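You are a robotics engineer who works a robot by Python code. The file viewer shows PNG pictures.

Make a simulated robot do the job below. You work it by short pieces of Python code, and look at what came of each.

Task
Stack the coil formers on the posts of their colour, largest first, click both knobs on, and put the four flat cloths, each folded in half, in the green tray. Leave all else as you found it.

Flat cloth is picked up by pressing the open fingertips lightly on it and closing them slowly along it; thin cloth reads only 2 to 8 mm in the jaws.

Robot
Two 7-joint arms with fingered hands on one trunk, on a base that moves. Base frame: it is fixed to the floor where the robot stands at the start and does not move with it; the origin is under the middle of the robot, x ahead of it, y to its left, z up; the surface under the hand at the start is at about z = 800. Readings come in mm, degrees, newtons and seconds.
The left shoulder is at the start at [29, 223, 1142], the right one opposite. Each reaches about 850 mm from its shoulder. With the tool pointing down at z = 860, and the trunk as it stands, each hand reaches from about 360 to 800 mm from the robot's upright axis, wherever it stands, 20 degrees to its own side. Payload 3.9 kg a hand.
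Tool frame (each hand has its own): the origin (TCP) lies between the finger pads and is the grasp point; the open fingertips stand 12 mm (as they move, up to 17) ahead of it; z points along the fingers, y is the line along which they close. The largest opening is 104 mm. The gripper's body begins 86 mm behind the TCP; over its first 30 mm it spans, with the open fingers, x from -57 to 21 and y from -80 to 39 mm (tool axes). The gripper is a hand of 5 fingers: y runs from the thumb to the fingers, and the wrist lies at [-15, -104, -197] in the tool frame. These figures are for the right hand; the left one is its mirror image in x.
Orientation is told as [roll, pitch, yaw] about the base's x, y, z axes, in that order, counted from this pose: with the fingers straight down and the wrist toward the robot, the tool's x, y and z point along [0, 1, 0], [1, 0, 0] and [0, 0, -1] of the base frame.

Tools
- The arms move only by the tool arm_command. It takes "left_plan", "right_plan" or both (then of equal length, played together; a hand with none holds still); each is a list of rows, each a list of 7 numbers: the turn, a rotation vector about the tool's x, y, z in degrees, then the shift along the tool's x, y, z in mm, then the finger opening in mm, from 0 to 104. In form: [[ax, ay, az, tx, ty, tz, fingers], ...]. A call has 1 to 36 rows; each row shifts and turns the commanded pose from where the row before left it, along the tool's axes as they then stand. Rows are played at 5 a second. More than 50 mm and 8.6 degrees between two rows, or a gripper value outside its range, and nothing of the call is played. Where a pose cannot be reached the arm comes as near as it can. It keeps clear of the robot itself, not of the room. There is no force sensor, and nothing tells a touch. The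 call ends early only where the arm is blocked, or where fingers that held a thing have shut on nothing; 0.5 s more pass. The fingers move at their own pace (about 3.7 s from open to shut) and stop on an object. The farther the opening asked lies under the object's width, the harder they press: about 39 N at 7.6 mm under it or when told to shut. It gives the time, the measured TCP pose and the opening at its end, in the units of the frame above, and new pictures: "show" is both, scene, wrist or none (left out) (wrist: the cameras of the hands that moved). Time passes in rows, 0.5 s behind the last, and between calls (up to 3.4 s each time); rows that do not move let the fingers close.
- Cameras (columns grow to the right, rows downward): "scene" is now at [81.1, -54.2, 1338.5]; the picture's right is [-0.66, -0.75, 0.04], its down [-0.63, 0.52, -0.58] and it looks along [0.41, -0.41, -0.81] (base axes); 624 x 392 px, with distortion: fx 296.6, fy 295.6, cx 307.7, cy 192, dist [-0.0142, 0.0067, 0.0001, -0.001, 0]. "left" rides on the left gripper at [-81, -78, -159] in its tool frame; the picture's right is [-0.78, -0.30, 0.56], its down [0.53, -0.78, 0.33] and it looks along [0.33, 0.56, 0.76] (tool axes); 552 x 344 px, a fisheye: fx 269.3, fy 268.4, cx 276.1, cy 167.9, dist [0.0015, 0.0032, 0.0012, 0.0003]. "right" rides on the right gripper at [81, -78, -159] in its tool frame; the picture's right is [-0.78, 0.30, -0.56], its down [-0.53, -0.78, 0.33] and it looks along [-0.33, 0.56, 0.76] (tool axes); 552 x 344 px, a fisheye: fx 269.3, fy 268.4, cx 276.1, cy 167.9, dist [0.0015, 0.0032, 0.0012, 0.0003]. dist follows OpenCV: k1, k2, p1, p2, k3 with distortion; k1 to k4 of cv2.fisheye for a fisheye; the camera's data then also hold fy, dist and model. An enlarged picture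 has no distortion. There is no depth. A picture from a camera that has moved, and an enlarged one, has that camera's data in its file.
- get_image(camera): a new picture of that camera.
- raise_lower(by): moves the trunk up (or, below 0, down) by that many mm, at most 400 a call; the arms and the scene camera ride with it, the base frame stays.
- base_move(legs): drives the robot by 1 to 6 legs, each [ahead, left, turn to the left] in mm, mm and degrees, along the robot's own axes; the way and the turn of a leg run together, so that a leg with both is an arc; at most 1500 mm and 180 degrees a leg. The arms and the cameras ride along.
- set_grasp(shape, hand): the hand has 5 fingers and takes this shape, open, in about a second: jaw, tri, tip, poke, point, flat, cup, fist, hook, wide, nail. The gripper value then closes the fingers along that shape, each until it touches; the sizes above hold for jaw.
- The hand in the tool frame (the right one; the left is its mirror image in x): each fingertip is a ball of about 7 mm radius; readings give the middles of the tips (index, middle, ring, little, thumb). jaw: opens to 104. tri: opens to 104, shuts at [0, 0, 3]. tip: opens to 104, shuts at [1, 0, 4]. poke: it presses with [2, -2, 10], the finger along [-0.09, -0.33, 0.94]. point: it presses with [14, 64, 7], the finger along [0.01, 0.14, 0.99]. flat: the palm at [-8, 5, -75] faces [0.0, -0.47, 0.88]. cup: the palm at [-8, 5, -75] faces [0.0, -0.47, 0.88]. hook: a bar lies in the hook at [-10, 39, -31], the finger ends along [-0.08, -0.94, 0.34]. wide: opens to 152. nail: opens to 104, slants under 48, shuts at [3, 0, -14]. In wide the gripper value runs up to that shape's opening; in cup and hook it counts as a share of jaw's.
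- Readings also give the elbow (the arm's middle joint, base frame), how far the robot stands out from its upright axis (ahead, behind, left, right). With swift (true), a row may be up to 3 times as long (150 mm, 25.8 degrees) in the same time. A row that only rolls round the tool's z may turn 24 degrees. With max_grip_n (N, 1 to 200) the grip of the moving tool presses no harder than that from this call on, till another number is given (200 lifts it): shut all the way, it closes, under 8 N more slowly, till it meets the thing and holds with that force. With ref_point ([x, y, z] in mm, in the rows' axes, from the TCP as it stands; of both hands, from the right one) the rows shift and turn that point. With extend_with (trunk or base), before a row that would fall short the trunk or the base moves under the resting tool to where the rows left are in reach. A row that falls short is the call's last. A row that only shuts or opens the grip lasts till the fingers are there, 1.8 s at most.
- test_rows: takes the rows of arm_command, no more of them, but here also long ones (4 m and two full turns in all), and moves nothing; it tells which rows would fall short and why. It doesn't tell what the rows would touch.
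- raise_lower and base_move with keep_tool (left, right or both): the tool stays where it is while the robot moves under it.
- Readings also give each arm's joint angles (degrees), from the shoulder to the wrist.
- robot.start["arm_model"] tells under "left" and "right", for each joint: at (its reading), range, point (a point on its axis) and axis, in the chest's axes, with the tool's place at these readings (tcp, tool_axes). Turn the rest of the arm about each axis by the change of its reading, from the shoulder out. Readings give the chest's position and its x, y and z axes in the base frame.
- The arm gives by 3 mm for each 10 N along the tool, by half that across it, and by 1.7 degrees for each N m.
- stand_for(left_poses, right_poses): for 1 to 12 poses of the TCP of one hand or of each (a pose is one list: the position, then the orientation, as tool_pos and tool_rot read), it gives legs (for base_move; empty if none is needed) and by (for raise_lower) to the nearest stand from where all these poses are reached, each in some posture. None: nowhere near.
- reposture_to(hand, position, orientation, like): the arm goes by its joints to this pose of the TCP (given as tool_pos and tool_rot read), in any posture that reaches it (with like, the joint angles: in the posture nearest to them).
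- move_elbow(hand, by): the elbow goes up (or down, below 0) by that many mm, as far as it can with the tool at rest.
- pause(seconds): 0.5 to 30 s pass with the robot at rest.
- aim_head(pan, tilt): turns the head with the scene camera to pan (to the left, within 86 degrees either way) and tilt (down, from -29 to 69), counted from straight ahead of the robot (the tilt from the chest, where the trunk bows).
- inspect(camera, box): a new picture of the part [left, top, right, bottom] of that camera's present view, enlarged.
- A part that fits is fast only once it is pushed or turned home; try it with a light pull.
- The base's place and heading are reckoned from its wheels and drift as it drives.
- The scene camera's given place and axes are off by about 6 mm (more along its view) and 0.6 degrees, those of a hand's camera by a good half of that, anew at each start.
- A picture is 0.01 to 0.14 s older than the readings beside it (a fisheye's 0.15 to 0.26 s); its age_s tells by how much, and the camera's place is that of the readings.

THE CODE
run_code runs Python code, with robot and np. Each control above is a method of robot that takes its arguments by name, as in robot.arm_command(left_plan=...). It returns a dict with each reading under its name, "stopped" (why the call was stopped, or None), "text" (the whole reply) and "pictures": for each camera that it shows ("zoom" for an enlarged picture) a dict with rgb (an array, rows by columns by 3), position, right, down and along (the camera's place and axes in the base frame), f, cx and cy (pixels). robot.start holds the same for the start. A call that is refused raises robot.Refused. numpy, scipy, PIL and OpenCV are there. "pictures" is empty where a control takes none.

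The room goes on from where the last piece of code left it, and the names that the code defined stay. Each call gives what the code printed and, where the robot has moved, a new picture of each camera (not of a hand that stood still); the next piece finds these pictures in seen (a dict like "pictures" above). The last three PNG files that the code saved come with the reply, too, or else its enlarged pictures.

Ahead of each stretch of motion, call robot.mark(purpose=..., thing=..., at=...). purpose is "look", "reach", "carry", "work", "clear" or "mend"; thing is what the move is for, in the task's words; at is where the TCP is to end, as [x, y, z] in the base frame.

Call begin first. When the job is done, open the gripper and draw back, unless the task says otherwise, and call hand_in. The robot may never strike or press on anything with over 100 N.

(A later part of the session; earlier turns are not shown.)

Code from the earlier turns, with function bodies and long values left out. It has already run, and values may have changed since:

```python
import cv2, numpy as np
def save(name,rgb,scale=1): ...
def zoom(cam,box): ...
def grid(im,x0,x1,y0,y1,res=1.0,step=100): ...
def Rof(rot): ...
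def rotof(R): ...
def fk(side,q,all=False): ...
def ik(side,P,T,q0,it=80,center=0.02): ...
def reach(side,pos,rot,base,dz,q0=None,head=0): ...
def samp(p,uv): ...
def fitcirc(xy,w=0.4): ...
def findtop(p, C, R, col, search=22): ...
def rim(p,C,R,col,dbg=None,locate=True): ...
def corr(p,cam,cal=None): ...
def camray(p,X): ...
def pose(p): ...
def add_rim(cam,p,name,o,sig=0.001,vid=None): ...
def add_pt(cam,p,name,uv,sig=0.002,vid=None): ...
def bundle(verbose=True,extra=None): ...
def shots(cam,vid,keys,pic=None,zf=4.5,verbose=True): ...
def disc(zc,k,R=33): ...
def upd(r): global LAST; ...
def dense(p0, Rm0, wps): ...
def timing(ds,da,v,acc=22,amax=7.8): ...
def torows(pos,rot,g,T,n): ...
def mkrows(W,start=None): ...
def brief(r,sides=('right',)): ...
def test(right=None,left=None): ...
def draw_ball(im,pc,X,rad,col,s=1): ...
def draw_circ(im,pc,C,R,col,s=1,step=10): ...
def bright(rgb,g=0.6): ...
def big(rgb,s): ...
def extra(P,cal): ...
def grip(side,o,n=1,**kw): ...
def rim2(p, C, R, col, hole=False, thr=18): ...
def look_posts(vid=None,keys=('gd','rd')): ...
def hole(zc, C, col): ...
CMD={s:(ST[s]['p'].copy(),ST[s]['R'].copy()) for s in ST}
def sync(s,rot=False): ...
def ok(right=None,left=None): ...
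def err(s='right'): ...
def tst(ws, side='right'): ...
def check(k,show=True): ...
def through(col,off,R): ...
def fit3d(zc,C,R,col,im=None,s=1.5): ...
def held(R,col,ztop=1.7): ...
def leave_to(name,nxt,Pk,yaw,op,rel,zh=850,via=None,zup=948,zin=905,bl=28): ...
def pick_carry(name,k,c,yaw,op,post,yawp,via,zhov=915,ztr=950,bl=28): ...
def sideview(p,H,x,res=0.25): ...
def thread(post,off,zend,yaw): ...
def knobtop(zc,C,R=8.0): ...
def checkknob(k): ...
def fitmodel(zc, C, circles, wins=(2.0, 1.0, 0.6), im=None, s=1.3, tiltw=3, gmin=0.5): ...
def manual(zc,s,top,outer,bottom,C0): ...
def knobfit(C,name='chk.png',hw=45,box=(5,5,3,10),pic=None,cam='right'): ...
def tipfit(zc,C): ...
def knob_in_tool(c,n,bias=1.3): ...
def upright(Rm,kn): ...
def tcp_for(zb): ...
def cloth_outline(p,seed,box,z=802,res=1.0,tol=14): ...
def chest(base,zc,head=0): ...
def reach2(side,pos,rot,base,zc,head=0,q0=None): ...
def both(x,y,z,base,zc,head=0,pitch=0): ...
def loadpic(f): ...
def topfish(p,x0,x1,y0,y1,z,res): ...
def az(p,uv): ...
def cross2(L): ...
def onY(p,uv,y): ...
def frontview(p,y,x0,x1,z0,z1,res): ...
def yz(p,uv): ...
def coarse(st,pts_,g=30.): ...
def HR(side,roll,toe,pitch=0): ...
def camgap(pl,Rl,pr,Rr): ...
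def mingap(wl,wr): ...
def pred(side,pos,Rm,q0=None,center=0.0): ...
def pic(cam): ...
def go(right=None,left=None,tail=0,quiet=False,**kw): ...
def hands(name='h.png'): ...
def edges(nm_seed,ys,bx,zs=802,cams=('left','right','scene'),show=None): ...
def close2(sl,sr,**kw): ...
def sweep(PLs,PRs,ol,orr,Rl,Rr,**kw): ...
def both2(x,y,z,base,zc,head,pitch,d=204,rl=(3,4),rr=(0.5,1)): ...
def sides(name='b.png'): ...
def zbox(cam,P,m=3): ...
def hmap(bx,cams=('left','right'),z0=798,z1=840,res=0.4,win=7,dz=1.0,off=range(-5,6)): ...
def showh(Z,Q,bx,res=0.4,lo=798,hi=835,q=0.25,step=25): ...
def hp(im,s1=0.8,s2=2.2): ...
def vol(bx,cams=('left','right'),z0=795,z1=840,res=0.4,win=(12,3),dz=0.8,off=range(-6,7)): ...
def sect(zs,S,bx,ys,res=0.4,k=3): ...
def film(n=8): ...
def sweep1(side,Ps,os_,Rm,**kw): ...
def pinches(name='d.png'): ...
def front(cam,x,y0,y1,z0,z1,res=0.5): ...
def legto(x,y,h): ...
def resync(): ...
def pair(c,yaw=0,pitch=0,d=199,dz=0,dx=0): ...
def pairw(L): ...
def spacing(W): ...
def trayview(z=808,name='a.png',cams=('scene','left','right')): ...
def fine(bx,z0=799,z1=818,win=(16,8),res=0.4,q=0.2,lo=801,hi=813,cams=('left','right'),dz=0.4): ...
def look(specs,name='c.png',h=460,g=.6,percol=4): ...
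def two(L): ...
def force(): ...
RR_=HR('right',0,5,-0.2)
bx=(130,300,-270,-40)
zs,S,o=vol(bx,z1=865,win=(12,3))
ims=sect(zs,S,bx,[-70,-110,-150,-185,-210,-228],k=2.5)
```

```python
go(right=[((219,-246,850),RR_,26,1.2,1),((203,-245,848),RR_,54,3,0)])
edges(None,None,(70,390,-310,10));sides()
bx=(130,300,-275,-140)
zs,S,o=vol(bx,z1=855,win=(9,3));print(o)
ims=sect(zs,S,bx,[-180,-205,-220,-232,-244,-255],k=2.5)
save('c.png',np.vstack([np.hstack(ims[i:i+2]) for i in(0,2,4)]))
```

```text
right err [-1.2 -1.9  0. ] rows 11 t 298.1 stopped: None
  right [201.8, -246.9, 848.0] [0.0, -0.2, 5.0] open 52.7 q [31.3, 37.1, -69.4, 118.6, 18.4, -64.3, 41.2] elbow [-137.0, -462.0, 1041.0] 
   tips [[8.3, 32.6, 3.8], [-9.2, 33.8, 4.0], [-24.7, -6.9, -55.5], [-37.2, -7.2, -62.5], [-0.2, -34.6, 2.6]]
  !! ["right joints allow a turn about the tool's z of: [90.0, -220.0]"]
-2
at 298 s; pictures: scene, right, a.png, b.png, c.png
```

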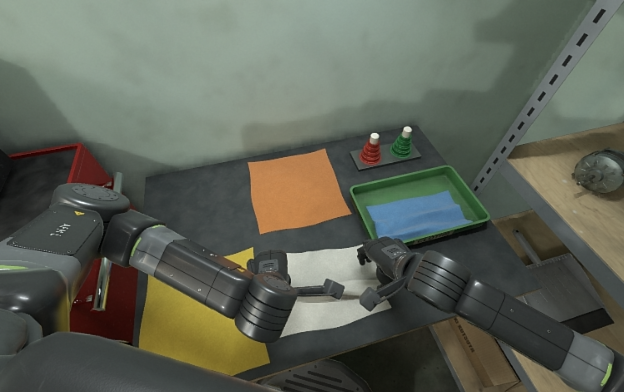

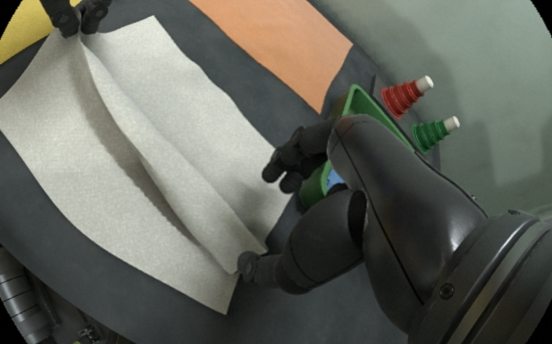

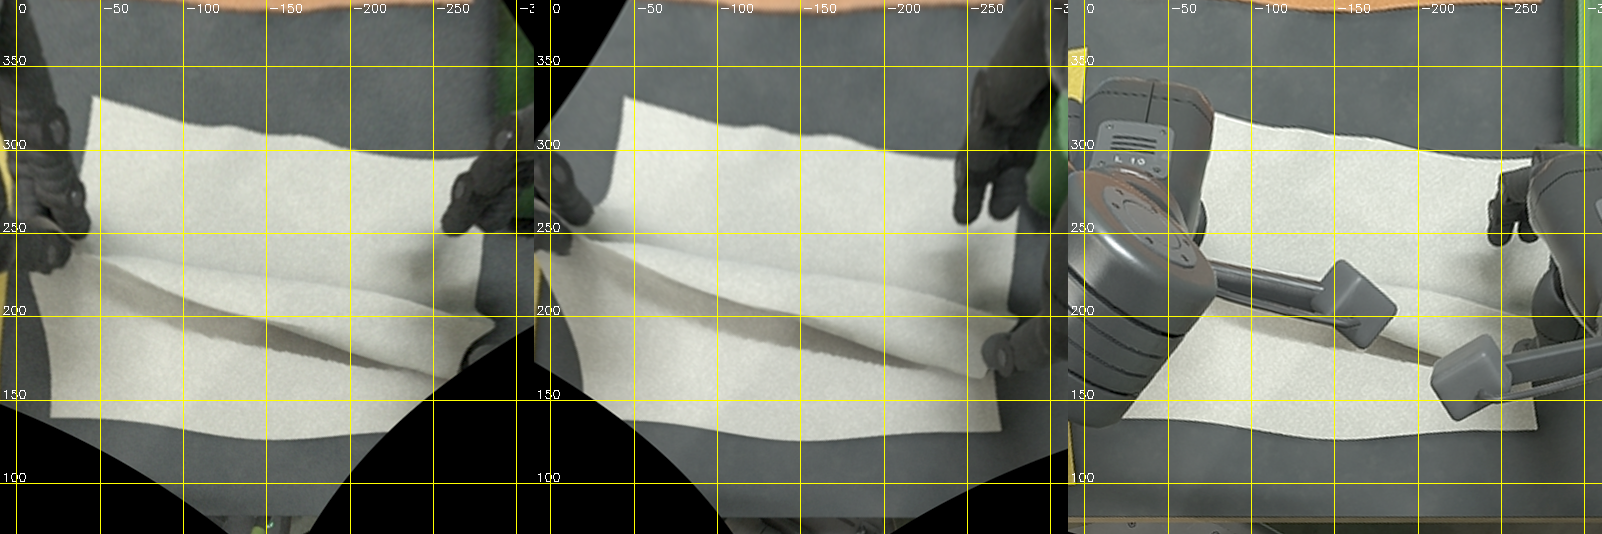

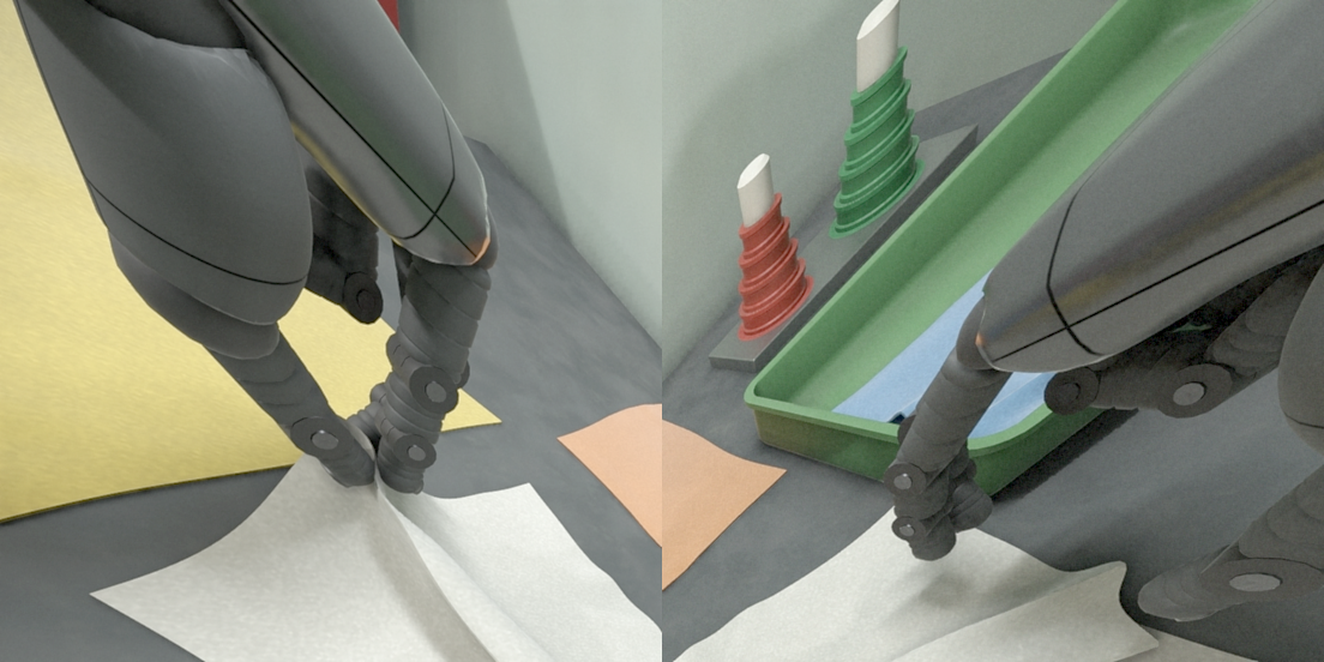

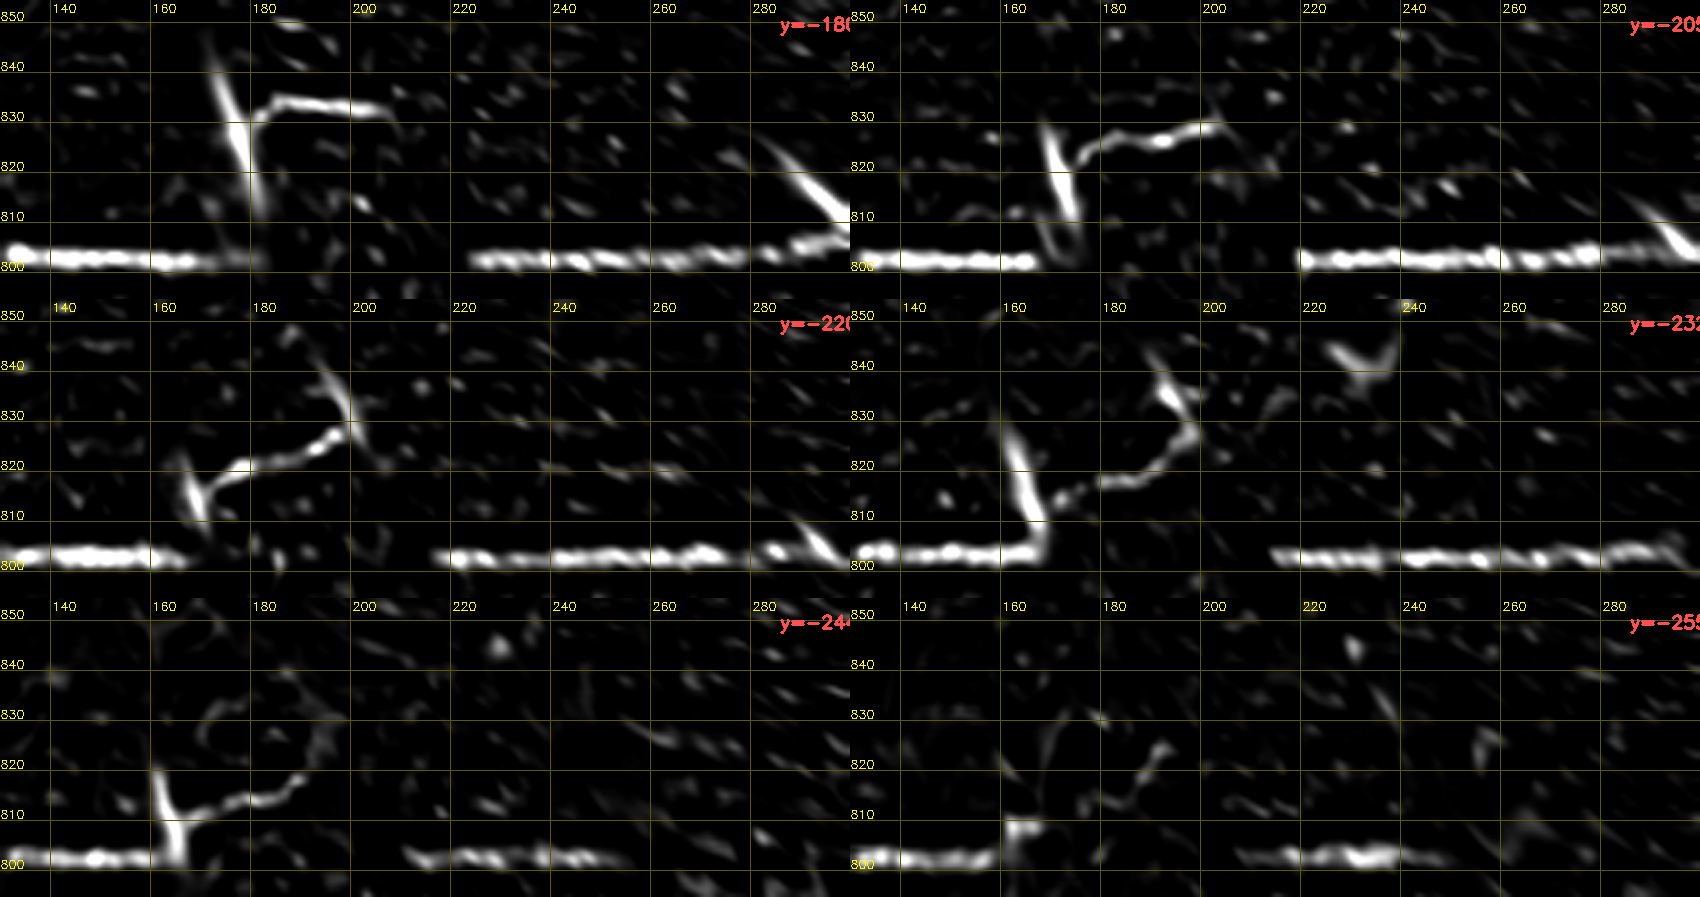

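```python
RLq=HR('left',0,6.5,-4)
wl=[((244,-46,886),RLq,0,8,0)]
if ok(left=wl): go(left=wl)
edges(None,None,(70,390,-310,10));sides()
zs,S,o=vol(bx,z1=855,win=(9,3));print(o)
ims=sect(zs,S,bx,[-180,-205,-220,-232,-244,-255],k=2.5)
save('c.png',np.vstack([np.hstack(ims[i:i+2]) for i in(0,2,4)]))
```

```text
left err [-0.4 -0.1  0.7] rows 5 t 299.5 stopped: None
  left [243.6, -46.1, 886.7] [0.6, -4.0, -6.6] open 0.8 q [53.3, 37.4, -103.8, 135.8, 9.5, -111.3, 119.9] elbow [322.0, 211.0, 1103.0] 
   tips [[-7.5, -2.9, 2.8], [9.1, 0.7, 2.1], [25.2, -4.8, -63.9], [36.2, -5.1, -69.7], [0.2, -13.7, 1.7]]
  !! ["left joints allow a turn about the tool's z of: [100.0, -30.0]"]
2
at 300 s; pictures: scene, left, a.png, b.png, c.png
```

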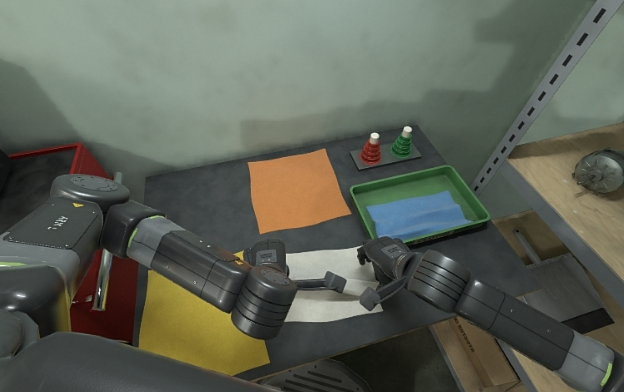

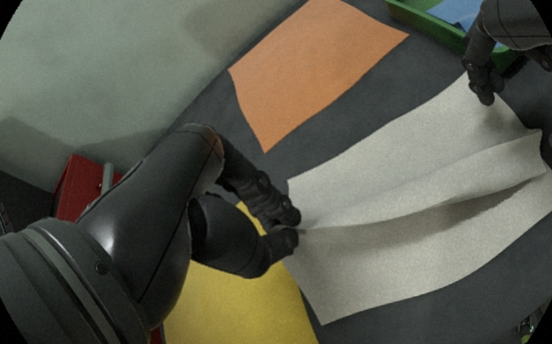

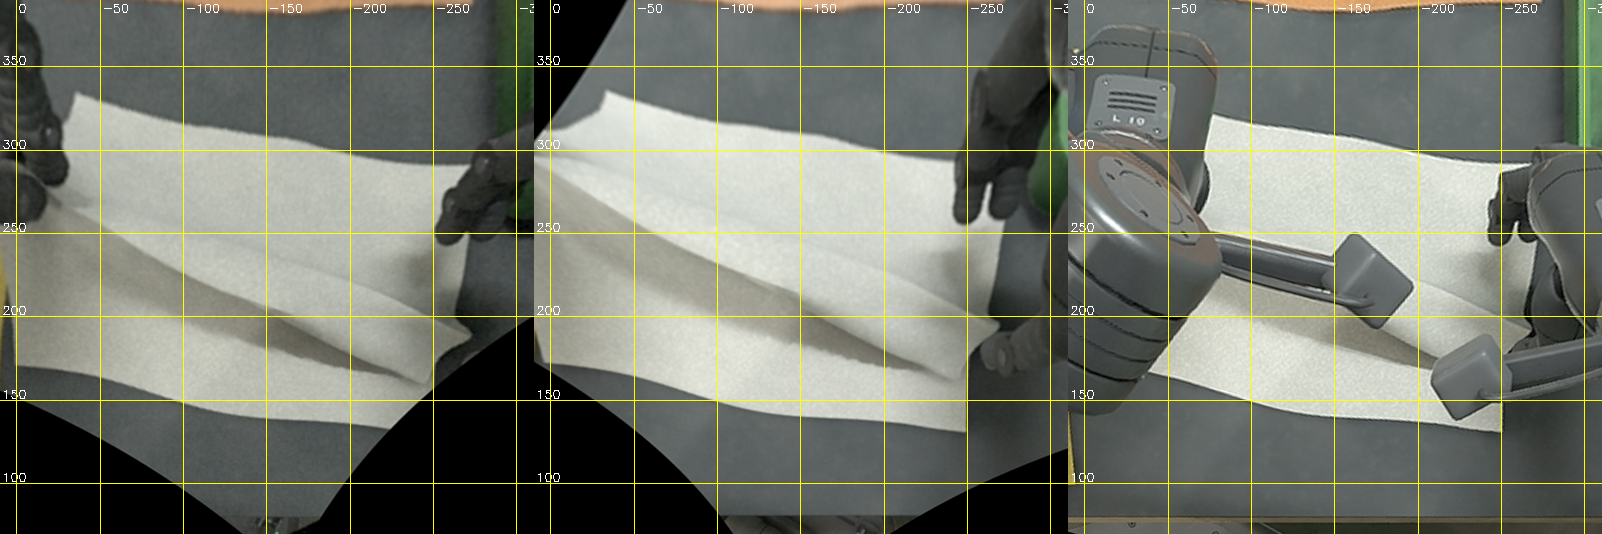

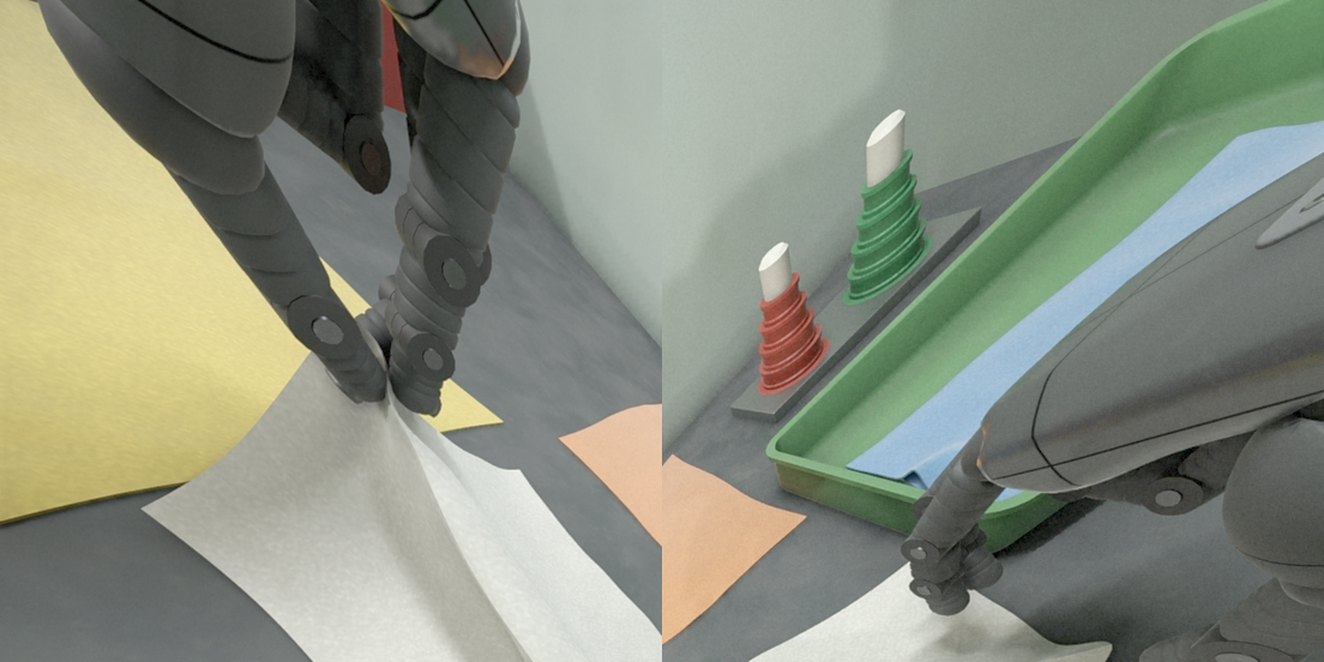

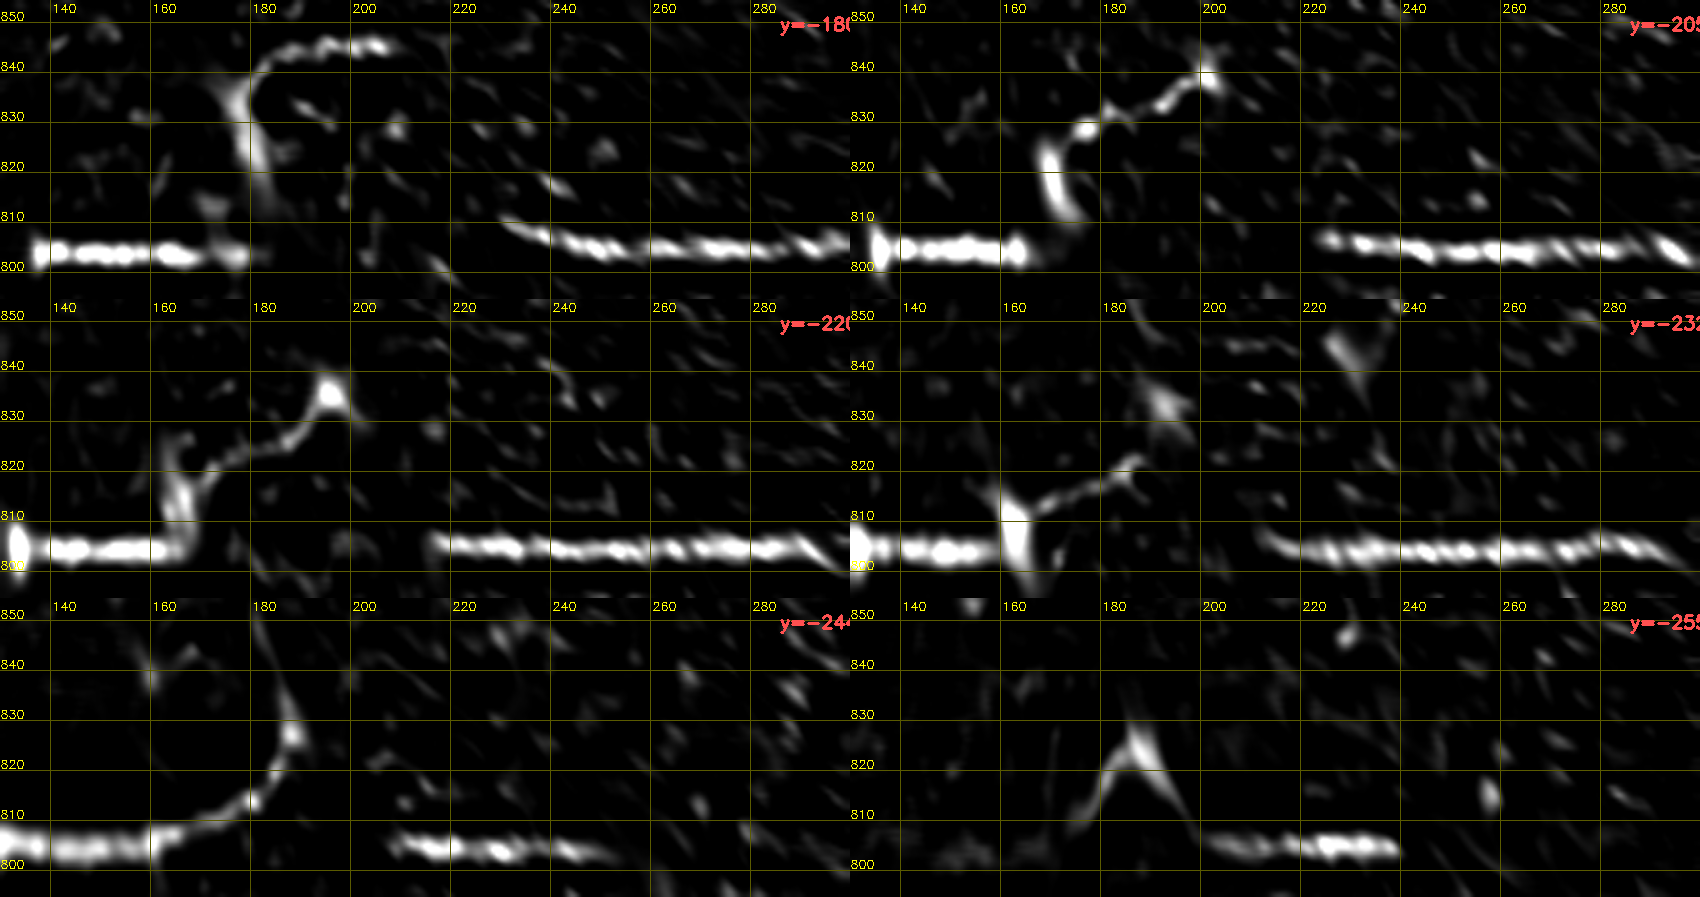

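```python
RR_=HR('right',1,7,-0.5)
wr=[((200,-232,846),RR_,72,5,1),((204,-214,828),RR_,80,6,1),((206,-206,816.2),RR_,80,5,0)]
def gap1(wr,side='right'):
    a=dense(*CMD[side],wr);o='left' if side=='right' else 'right'
    return min(camgap(*CMD['left'],a[0][i],a[1][i].as_matrix()) if side=='right' else camgap(a[0][i],a[1][i].as_matrix(),*CMD['right']) for i in range(0,len(a[0]),3))
print(gap1(wr),[ (round(206+np.cos(0)*-47))])
wr=[((198,-236,848),RR_,76,3,1),((203,-208,846),RR_,80,8,1),((206,-206,816.2),RR_,80,7,0)]
print(gap1(wr),ok(right=wr))
```

```text
61.71027132281632 [159]
48.769017622961286 True
at 300 s; pictures: scene
```

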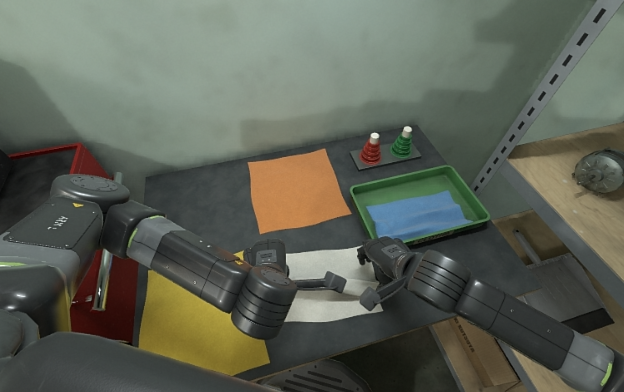

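```python
wr=[((199,-234,846),RR_,74,3.5,1),((201,-214,828),RR_,82,6,1),((204,-206,816.2),RR_,82,5,0)]
robot.mark(purpose='mend',thing='white cloth',at=[208,-207,816])
go(right=wr);sides('b.png')
os_=list(range(76,-1,-6))+[0]
sweep1('right',[(204+min(5,i*0.6),-206,816.2+0.01*i) for i in range(1,len(os_)+1)],os_,RR_,max_grip_n=10)
edges(None,None,(70,390,-310,10));pinches()
```

```text
right err [-1.2 -2.3  0. ] rows 11 t 302.3 stopped: None
  right [202.8, -208.3, 816.2] [0.8, -0.5, 6.9] open 80.2 q [28.7, 32.1, -72.8, 114.2, 12.9, -61.8, 42.5] elbow [-129.0, -438.0, 1020.0] 
   tips [[8.8, 49.0, 3.5], [-8.4, 48.3, 3.6], [-24.7, -6.9, -55.5], [-37.2, -7.2, -62.5], [0.3, -48.7, 2.6]]
  !! ["right joints allow a turn about the tool's z of: [90.0, -230.0]"]
t 307.1 stopped: None
  right [208.3, -208.3, 815.6] [0.8, -0.5, 6.9] open 11.5 q [29.2, 31.5, -72.6, 113.2, 13.5, -61.6, 42.2] elbow [-125.0, -437.0, 1020.0] 
   tips [[7.5, 11.2, 2.2], [-8.7, 10.9, 1.7], [-24.6, -4.1, -65.0], [-38.1, -5.8, -69.6], [1.8, -4.3, -0.5]]
  !! ["right joints allow a turn about the tool's z of: [90.0, -220.0]"]
err [-0.7 -2.3 -0.7]
at 307 s; pictures: scene, right, b.png, a.png, d.png
```

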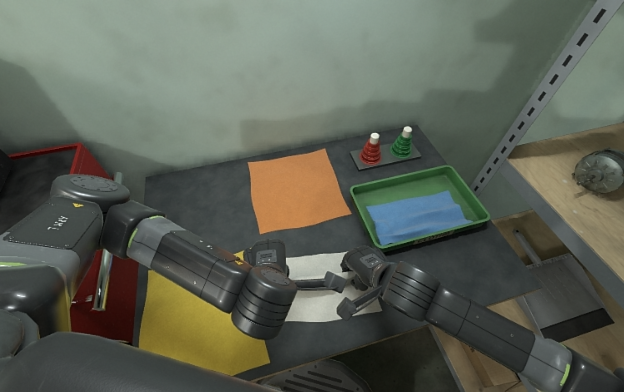

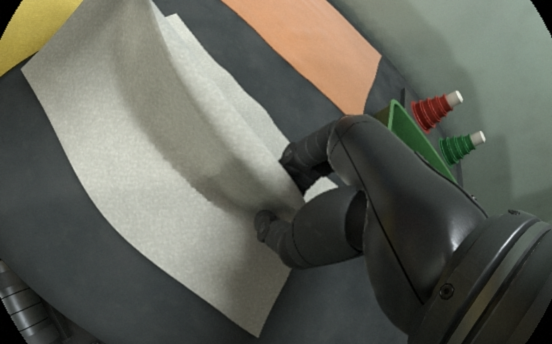

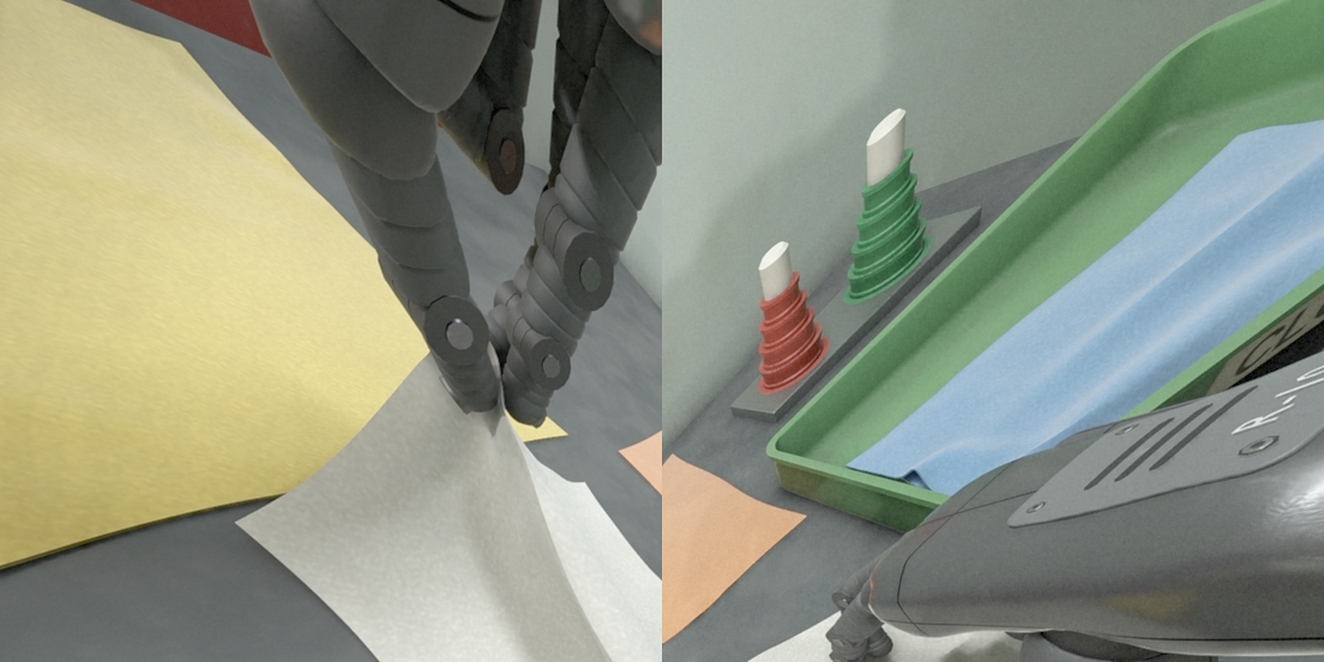

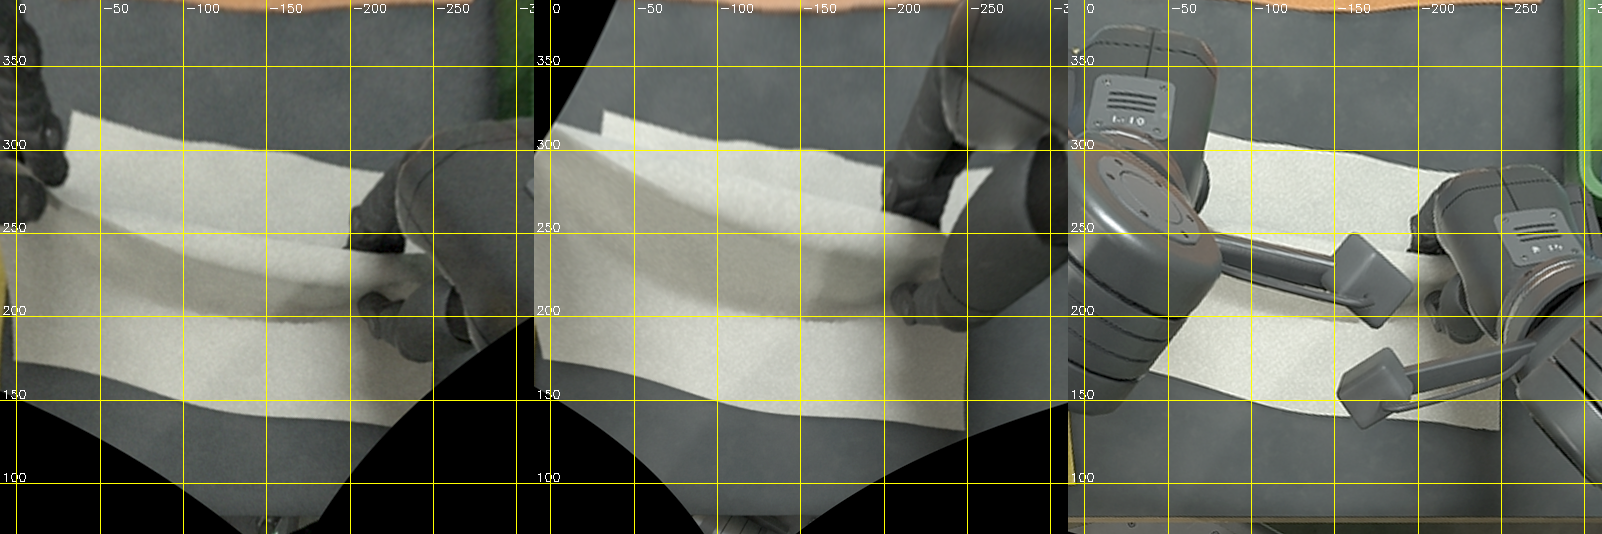

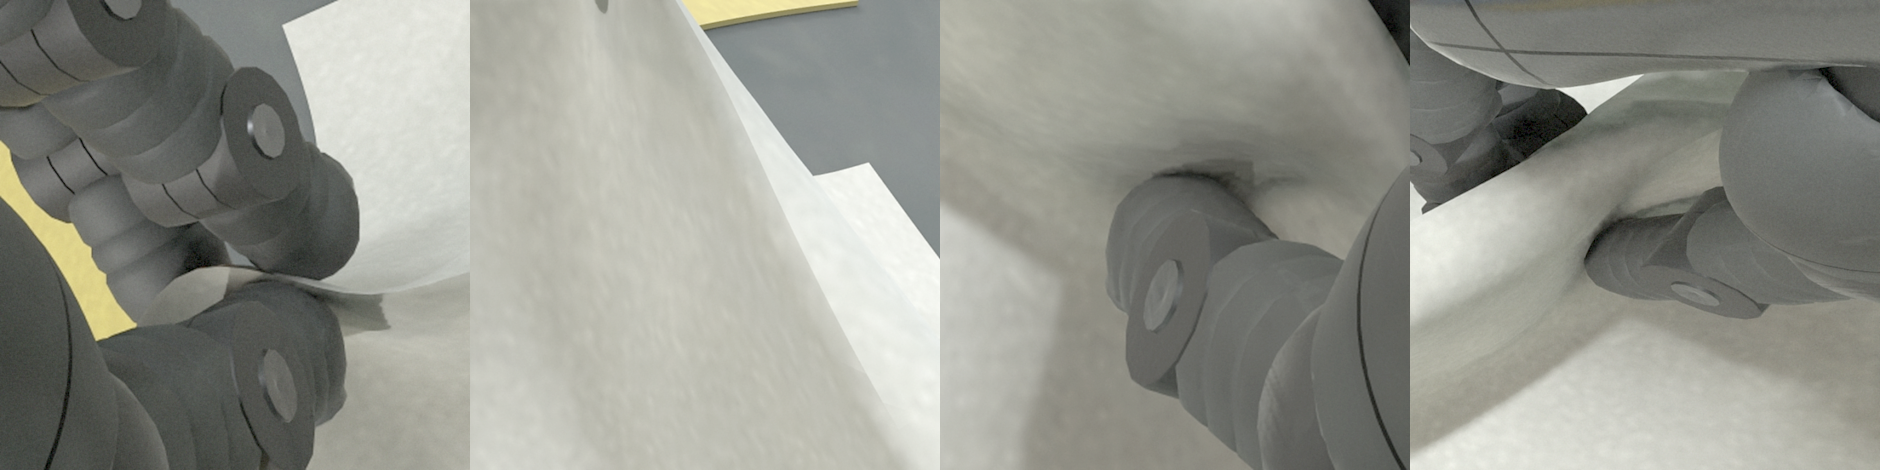

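```python
for pt in(-4,-10,-16,-22):
    for x,y,z in((270,-46,920),(300,-46,950),(330,-46,990),(360,-60,1000),(380,-150,1005),(400,-250,1005),(415,-340,1000),(415,-340,950)):
        q,e,P_=pred('left',(x,y,z),HR('left',0,7,pt),center=0.0);print((x,y,z),pt,q.round()[[3,5]],round(e,1),end=' | ')
    print()
```

```text
(270, -46, 920) -4 [ 138. -110.] 0.0 | (300, -46, 950) -4 [ 139. -107.] 0.0 | (330, -46, 990) -4 [ 138. -105.] 0.0 | (360, -60, 1000) -4 [ 133. -102.] 0.0 | (380, -150, 1005) -4 [ 117. -103.] 0.0 | (400, -250, 1005) -4 [ 95. -98.] 0.0 | (415, -340, 1000) -4 [ 69. -91.] 0.0 | (415, -340, 950) -4 [ 65. -86.] 0.0 | 
(270, -46, 920) -10 [ 138. -115.] 0.7 | (300, -46, 950) -10 [ 139. -112.] 0.0 | (330, -46, 990) -10 [ 140. -110.] 0.0 | (360, -60, 1000) -10 [ 135. -106.] 0.0 | (380, -150, 1005) -10 [ 119. -106.] 0.0 | (400, -250, 1005) -10 [  96. -101.] 0.0 | (415, -340, 1000) -10 [ 71. -92.] 0.0 | (415, -340, 950) -10 [ 67. -88.] 0.0 | 
(270, -46, 920) -16 [ 137. -115.] 20.7 | (300, -46, 950) -16 [ 139. -115.] 6.0 | (330, -46, 990) -16 [ 141. -114.] 0.0 | (360, -60, 1000) -16 [ 136. -110.] 0.0 | (380, -150, 1005) -16 [ 120. -109.] 0.0 | (400, -250, 1005) -16 [  98. -103.] 0.0 | (415, -340, 1000) -16 [ 73. -94.] 0.0 | (415, -340, 950) -16 [ 69. -90.] 0.0 | 
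(270, -46, 920) -22 [ 135. -115.] 2.7 | (300, -46, 950) -22 [ 138. -115.] 27.4 | (330, -46, 990) -22 [ 140. -115.] 9.3 | (360, -60, 1000) -22 [ 136. -114.] 0.0 | (380, -150, 1005) -22 [ 120. -112.] 0.0 | (400, -250, 1005) -22 [  99. -105.] 0.0 | (415, -340, 1000) -22 [ 74. -96.] 0.0 | (415, -340, 950) -22 [ 69. -91.] 0.0 |
at 307 s; pictures: none, as the robot has not moved
```

```python
def HL(p,t=7,r=0):return HR('left',r,t,p)
def HRr(p,t=7,r=1.5):return HR('right',r,t,p)
W=two([(((272,-46,925),HL(0)),((250,-220,882),HRr(0)),0,14,1),
       (((325,-52,1000),HL(2)),((320,-234,964),HRr(0)),0,20,1),
       (((385,-190,1008),HL(0)),((385,-373,973),HRr(-3)),0,28,1),
       (((418,-335,1003),HL(-4)),((418,-519,968),HRr(-5)),0,24,1),
       (((419,-336,965),HL(-5)),((419,-520,930),HRr(-5)),0,12,0)])
print(spacing(W))
robot.mark(purpose='carry',thing='white cloth',at=[419,-520,930])
if ok(**W): go(**W,max_grip_n=12)
pinches()
a=zoom('scene',[340,140,480,240]);b=zoom('right',[20,0,280,270]);c=zoom('left',[280,20,540,290])
ims=[bright(x['rgb'],.8) for x in(a,b,c)]
ims=[cv2.resize(i,(int(i.shape[1]*520/i.shape[0]),520),interpolation=cv2.INTER_CUBIC) for i in ims]
save('c.png',np.hstack(ims))
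```

```text
[(178, 67), (178, 64), (179, 62), (179, 59), (180, 57), (181, 56), (181, 55), (182, 55), (183, 55), (184, 55), (185, 55), (186, 55), (186, 55), (186, 55), (186, 55), (186, 56), (186, 56), (186, 56), (187, 55), (187, 55), (187, 55), (187, 54), (187, 54), (187, 54), (187, 53), (187, 53), (187, 53)]
right err [-1.  -3.1 -0.5] left err [-1.2 -3.   0.4] rows 27 t 313.0 stopped: None
  right [418.0, -523.1, 929.5] [0.9, -5.4, 7.3] open 8.4 q [60.7, 22.7, -50.1, 47.5, 71.6, -51.5, -28.3] elbow [8.0, -463.0, 1131.0] 
   tips [[8.5, 10.8, 4.5], [-8.4, 8.9, 1.9], [-24.6, -4.1, -65.0], [-38.1, -5.8, -69.6], [0.5, -4.4, 1.2]]
  left [417.8, -339.0, 965.4] [0.7, -4.9, -7.0] open 0.0 q [74.5, 1.5, -88.2, 68.4, 33.0, -87.1, 92.4] elbow [314.0, -8.0, 1183.0] 
   tips [[-9.8, -2.2, 2.6], [9.1, 0.7, 2.1], [25.2, -4.8, -63.9], [36.2, -5.1, -69.7], [0.2, -13.7, 1.7]]
  !! ["left joints allow a turn about the tool's z of: [130.0, -50.0]", "right joints allow a turn about the tool's z of: [110.0, -20.0]"]
at 314 s; pictures: scene, right, left, d.png, c.png
```

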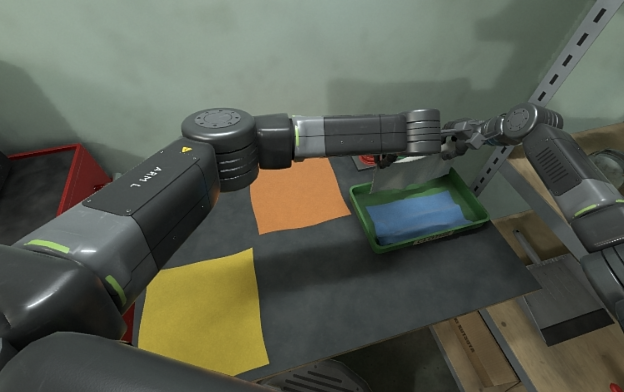

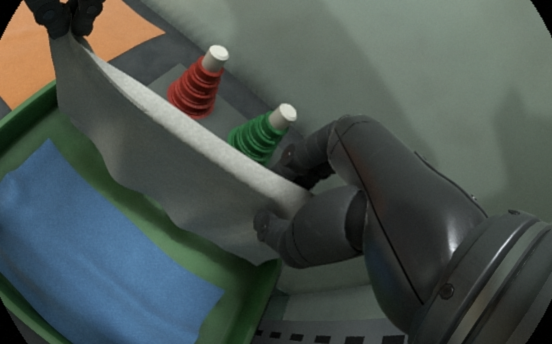

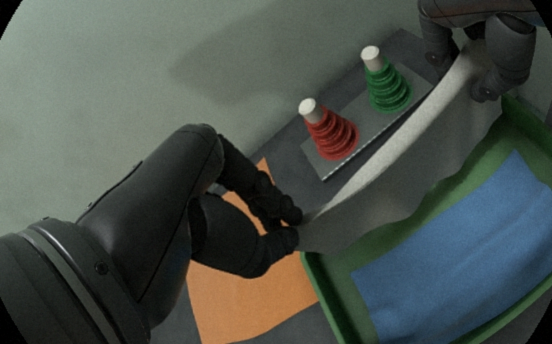

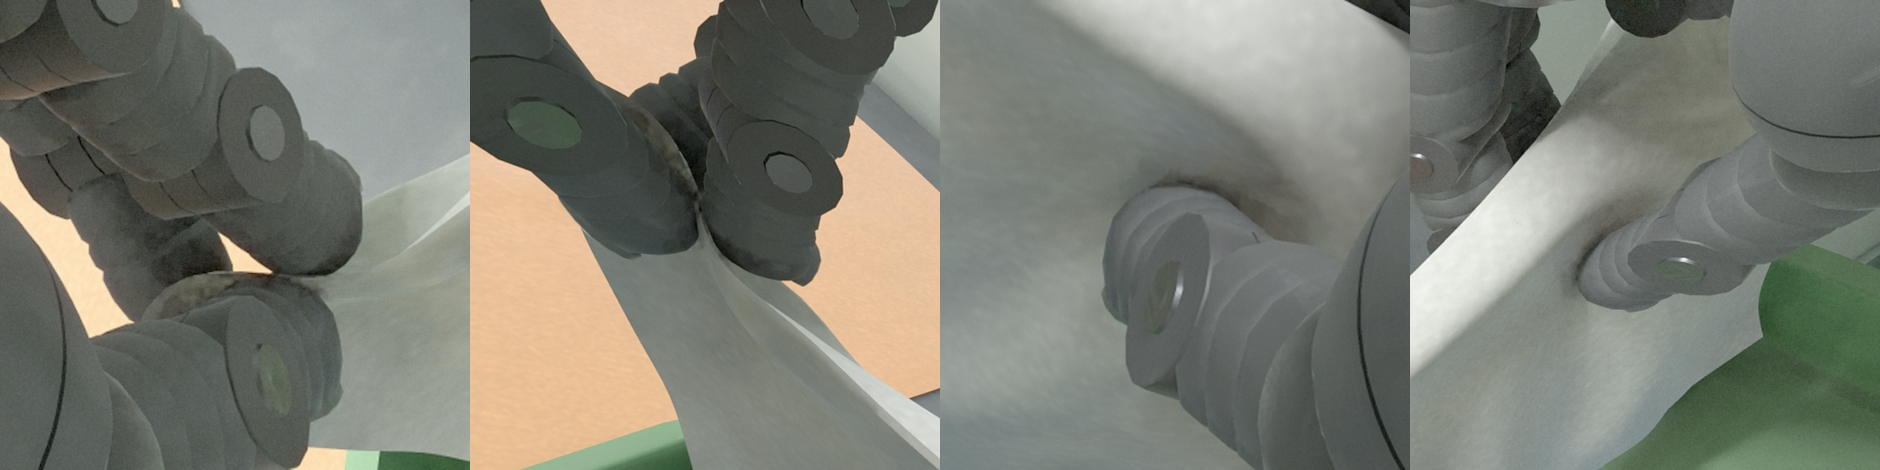

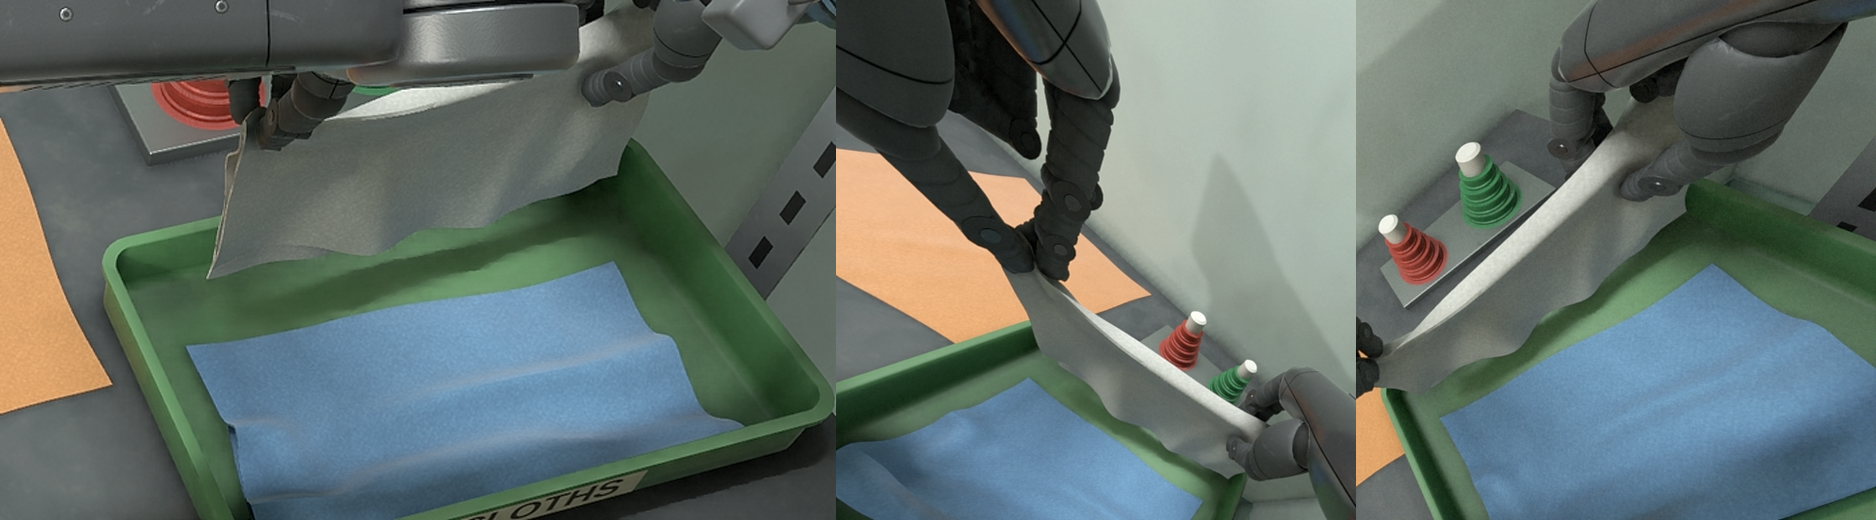

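```python
a=zoom('scene',[362,150,417,200]);b=zoom('scene',[405,145,460,195]);c=zoom('right',[40,80,180,230])
ims=[bright(x['rgb'],.6) for x in(a,b,c)]
ims=[cv2.resize(i,(int(i.shape[1]*560/i.shape[0]),560),interpolation=cv2.INTER_CUBIC) for i in ims]
save('c.png',np.hstack(ims))
save('d.png',np.hstack([front(c_,415,-590,-290,810,990) for c_ in('scene','left','right')]))
```

```text
at 314 s; pictures: d.png
```

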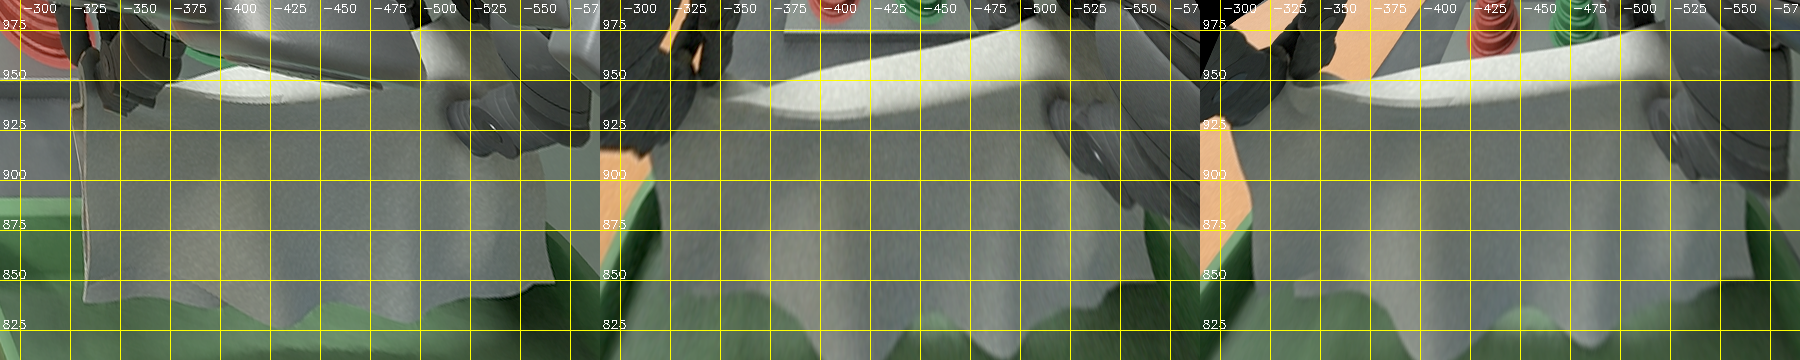

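```python
W=two([(((417,-335,942),HL(-5)),((418,-519,907),HRr(-5)),0,10,1),
       (((369,-335,888),HL(-2)),((384,-518,870),HRr(-2)),0,13,1),
       (((324,-335,840),HL(2)),((351,-517,838),HRr(0,7,3)),0,11,0)])
print(spacing(W))
robot.mark(purpose='carry',thing='white cloth',at=[351,-519,838])
if ok(**W): go(**W)
trayview(812)
```

```text
[(187, 53), (187, 53), (187, 52), (186, 50), (186, 49), (185, 47), (185, 46), (185, 46), (184, 46), (184, 46), (184, 46), (184, 46), (184, 47), (184, 48), (184, 48)]
right err [-0.9 -3.2 -1.1] left err [-1.8 -2.1 -1.1] rows 15 t 317.2 stopped: None
  right [350.1, -520.2, 836.9] [2.8, -0.6, 7.1] open 8.4 q [50.6, 27.9, -51.8, 52.5, 73.1, -48.1, -29.2] elbow [-38.0, -468.0, 1091.0] 
   tips [[8.4, 10.4, 4.0], [-8.4, 8.9, 1.9], [-24.6, -4.1, -65.0], [-38.1, -5.8, -69.6], [0.5, -4.4, 1.2]]
  left [322.2, -337.1, 838.9] [-0.1, 1.9, -7.2] open 0.0 q [61.1, -3.3, -92.6, 66.4, 28.2, -83.3, 101.4] elbow [273.0, -16.0, 1111.0] 
   tips [[-9.8, -2.2, 2.6], [9.1, 0.7, 2.1], [25.2, -4.8, -63.9], [36.2, -5.1, -69.7], [0.2, -13.7, 1.7]]
  !! ["left joints allow a turn about the tool's z of: [80.0, -30.0]", "right joints allow a turn about the tool's z of: [120.0, -20.0]"]
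at 317 s; pictures: scene, right, left, a.png
```

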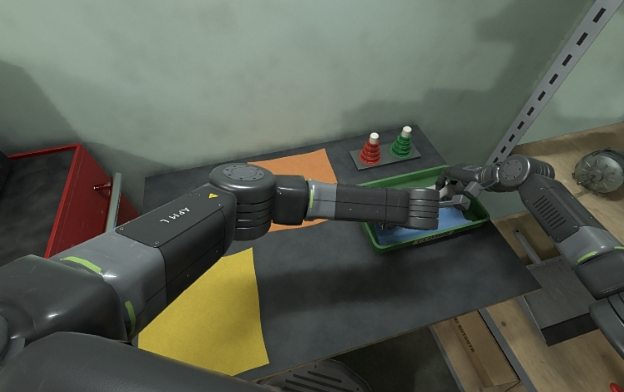

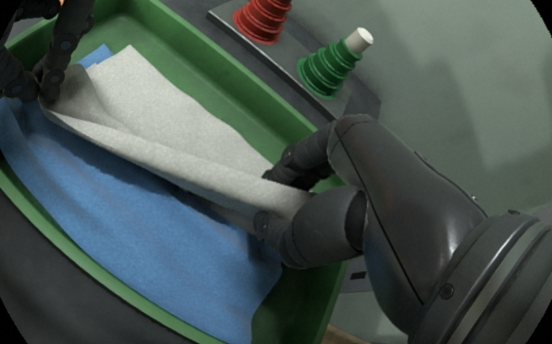

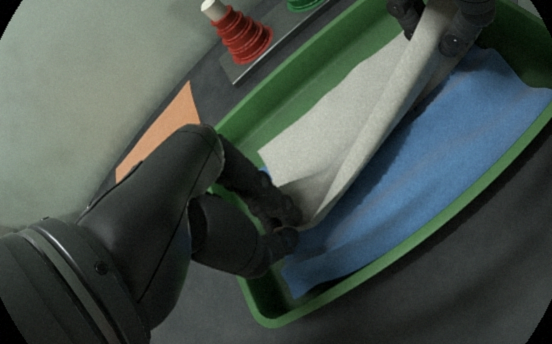

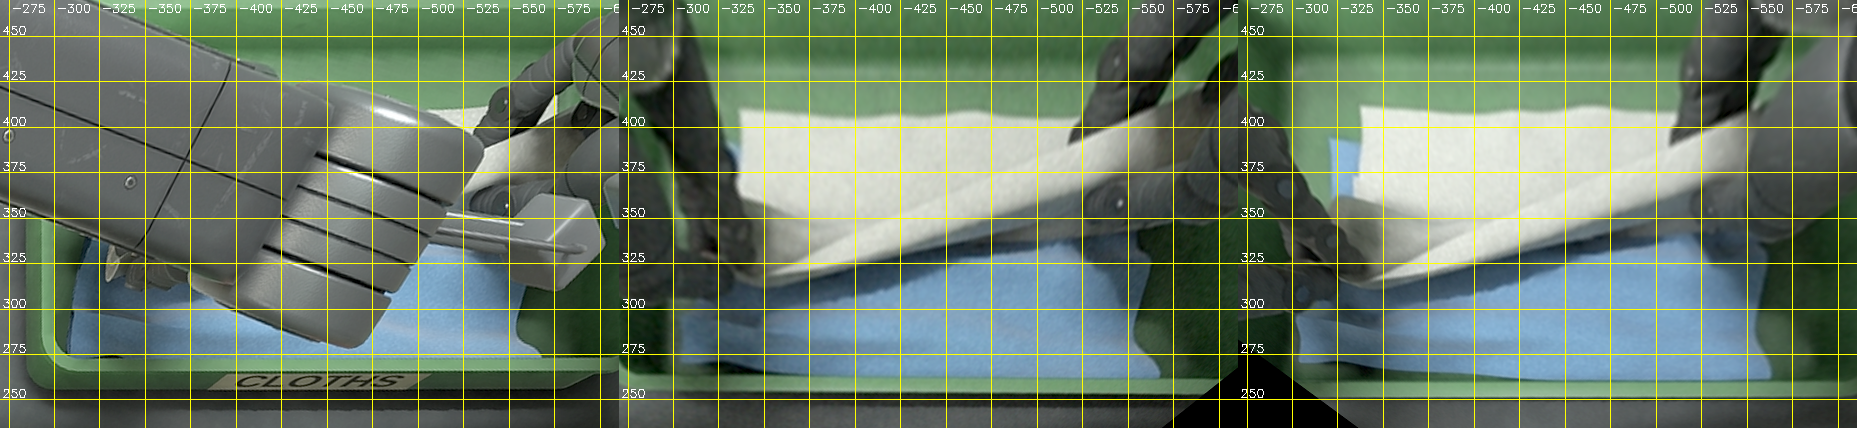

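```python
look([('right',(340,-490,815),45),('left',(345,-500,815),45),('right',(350,-335,815),45),('scene',(325,-335,815),35),('scene',(350,-530,815),45),('left',(335,-420,815),45)],h=600,percol=3,g=.6)
```

```text
at 317 s; pictures: c.png
```

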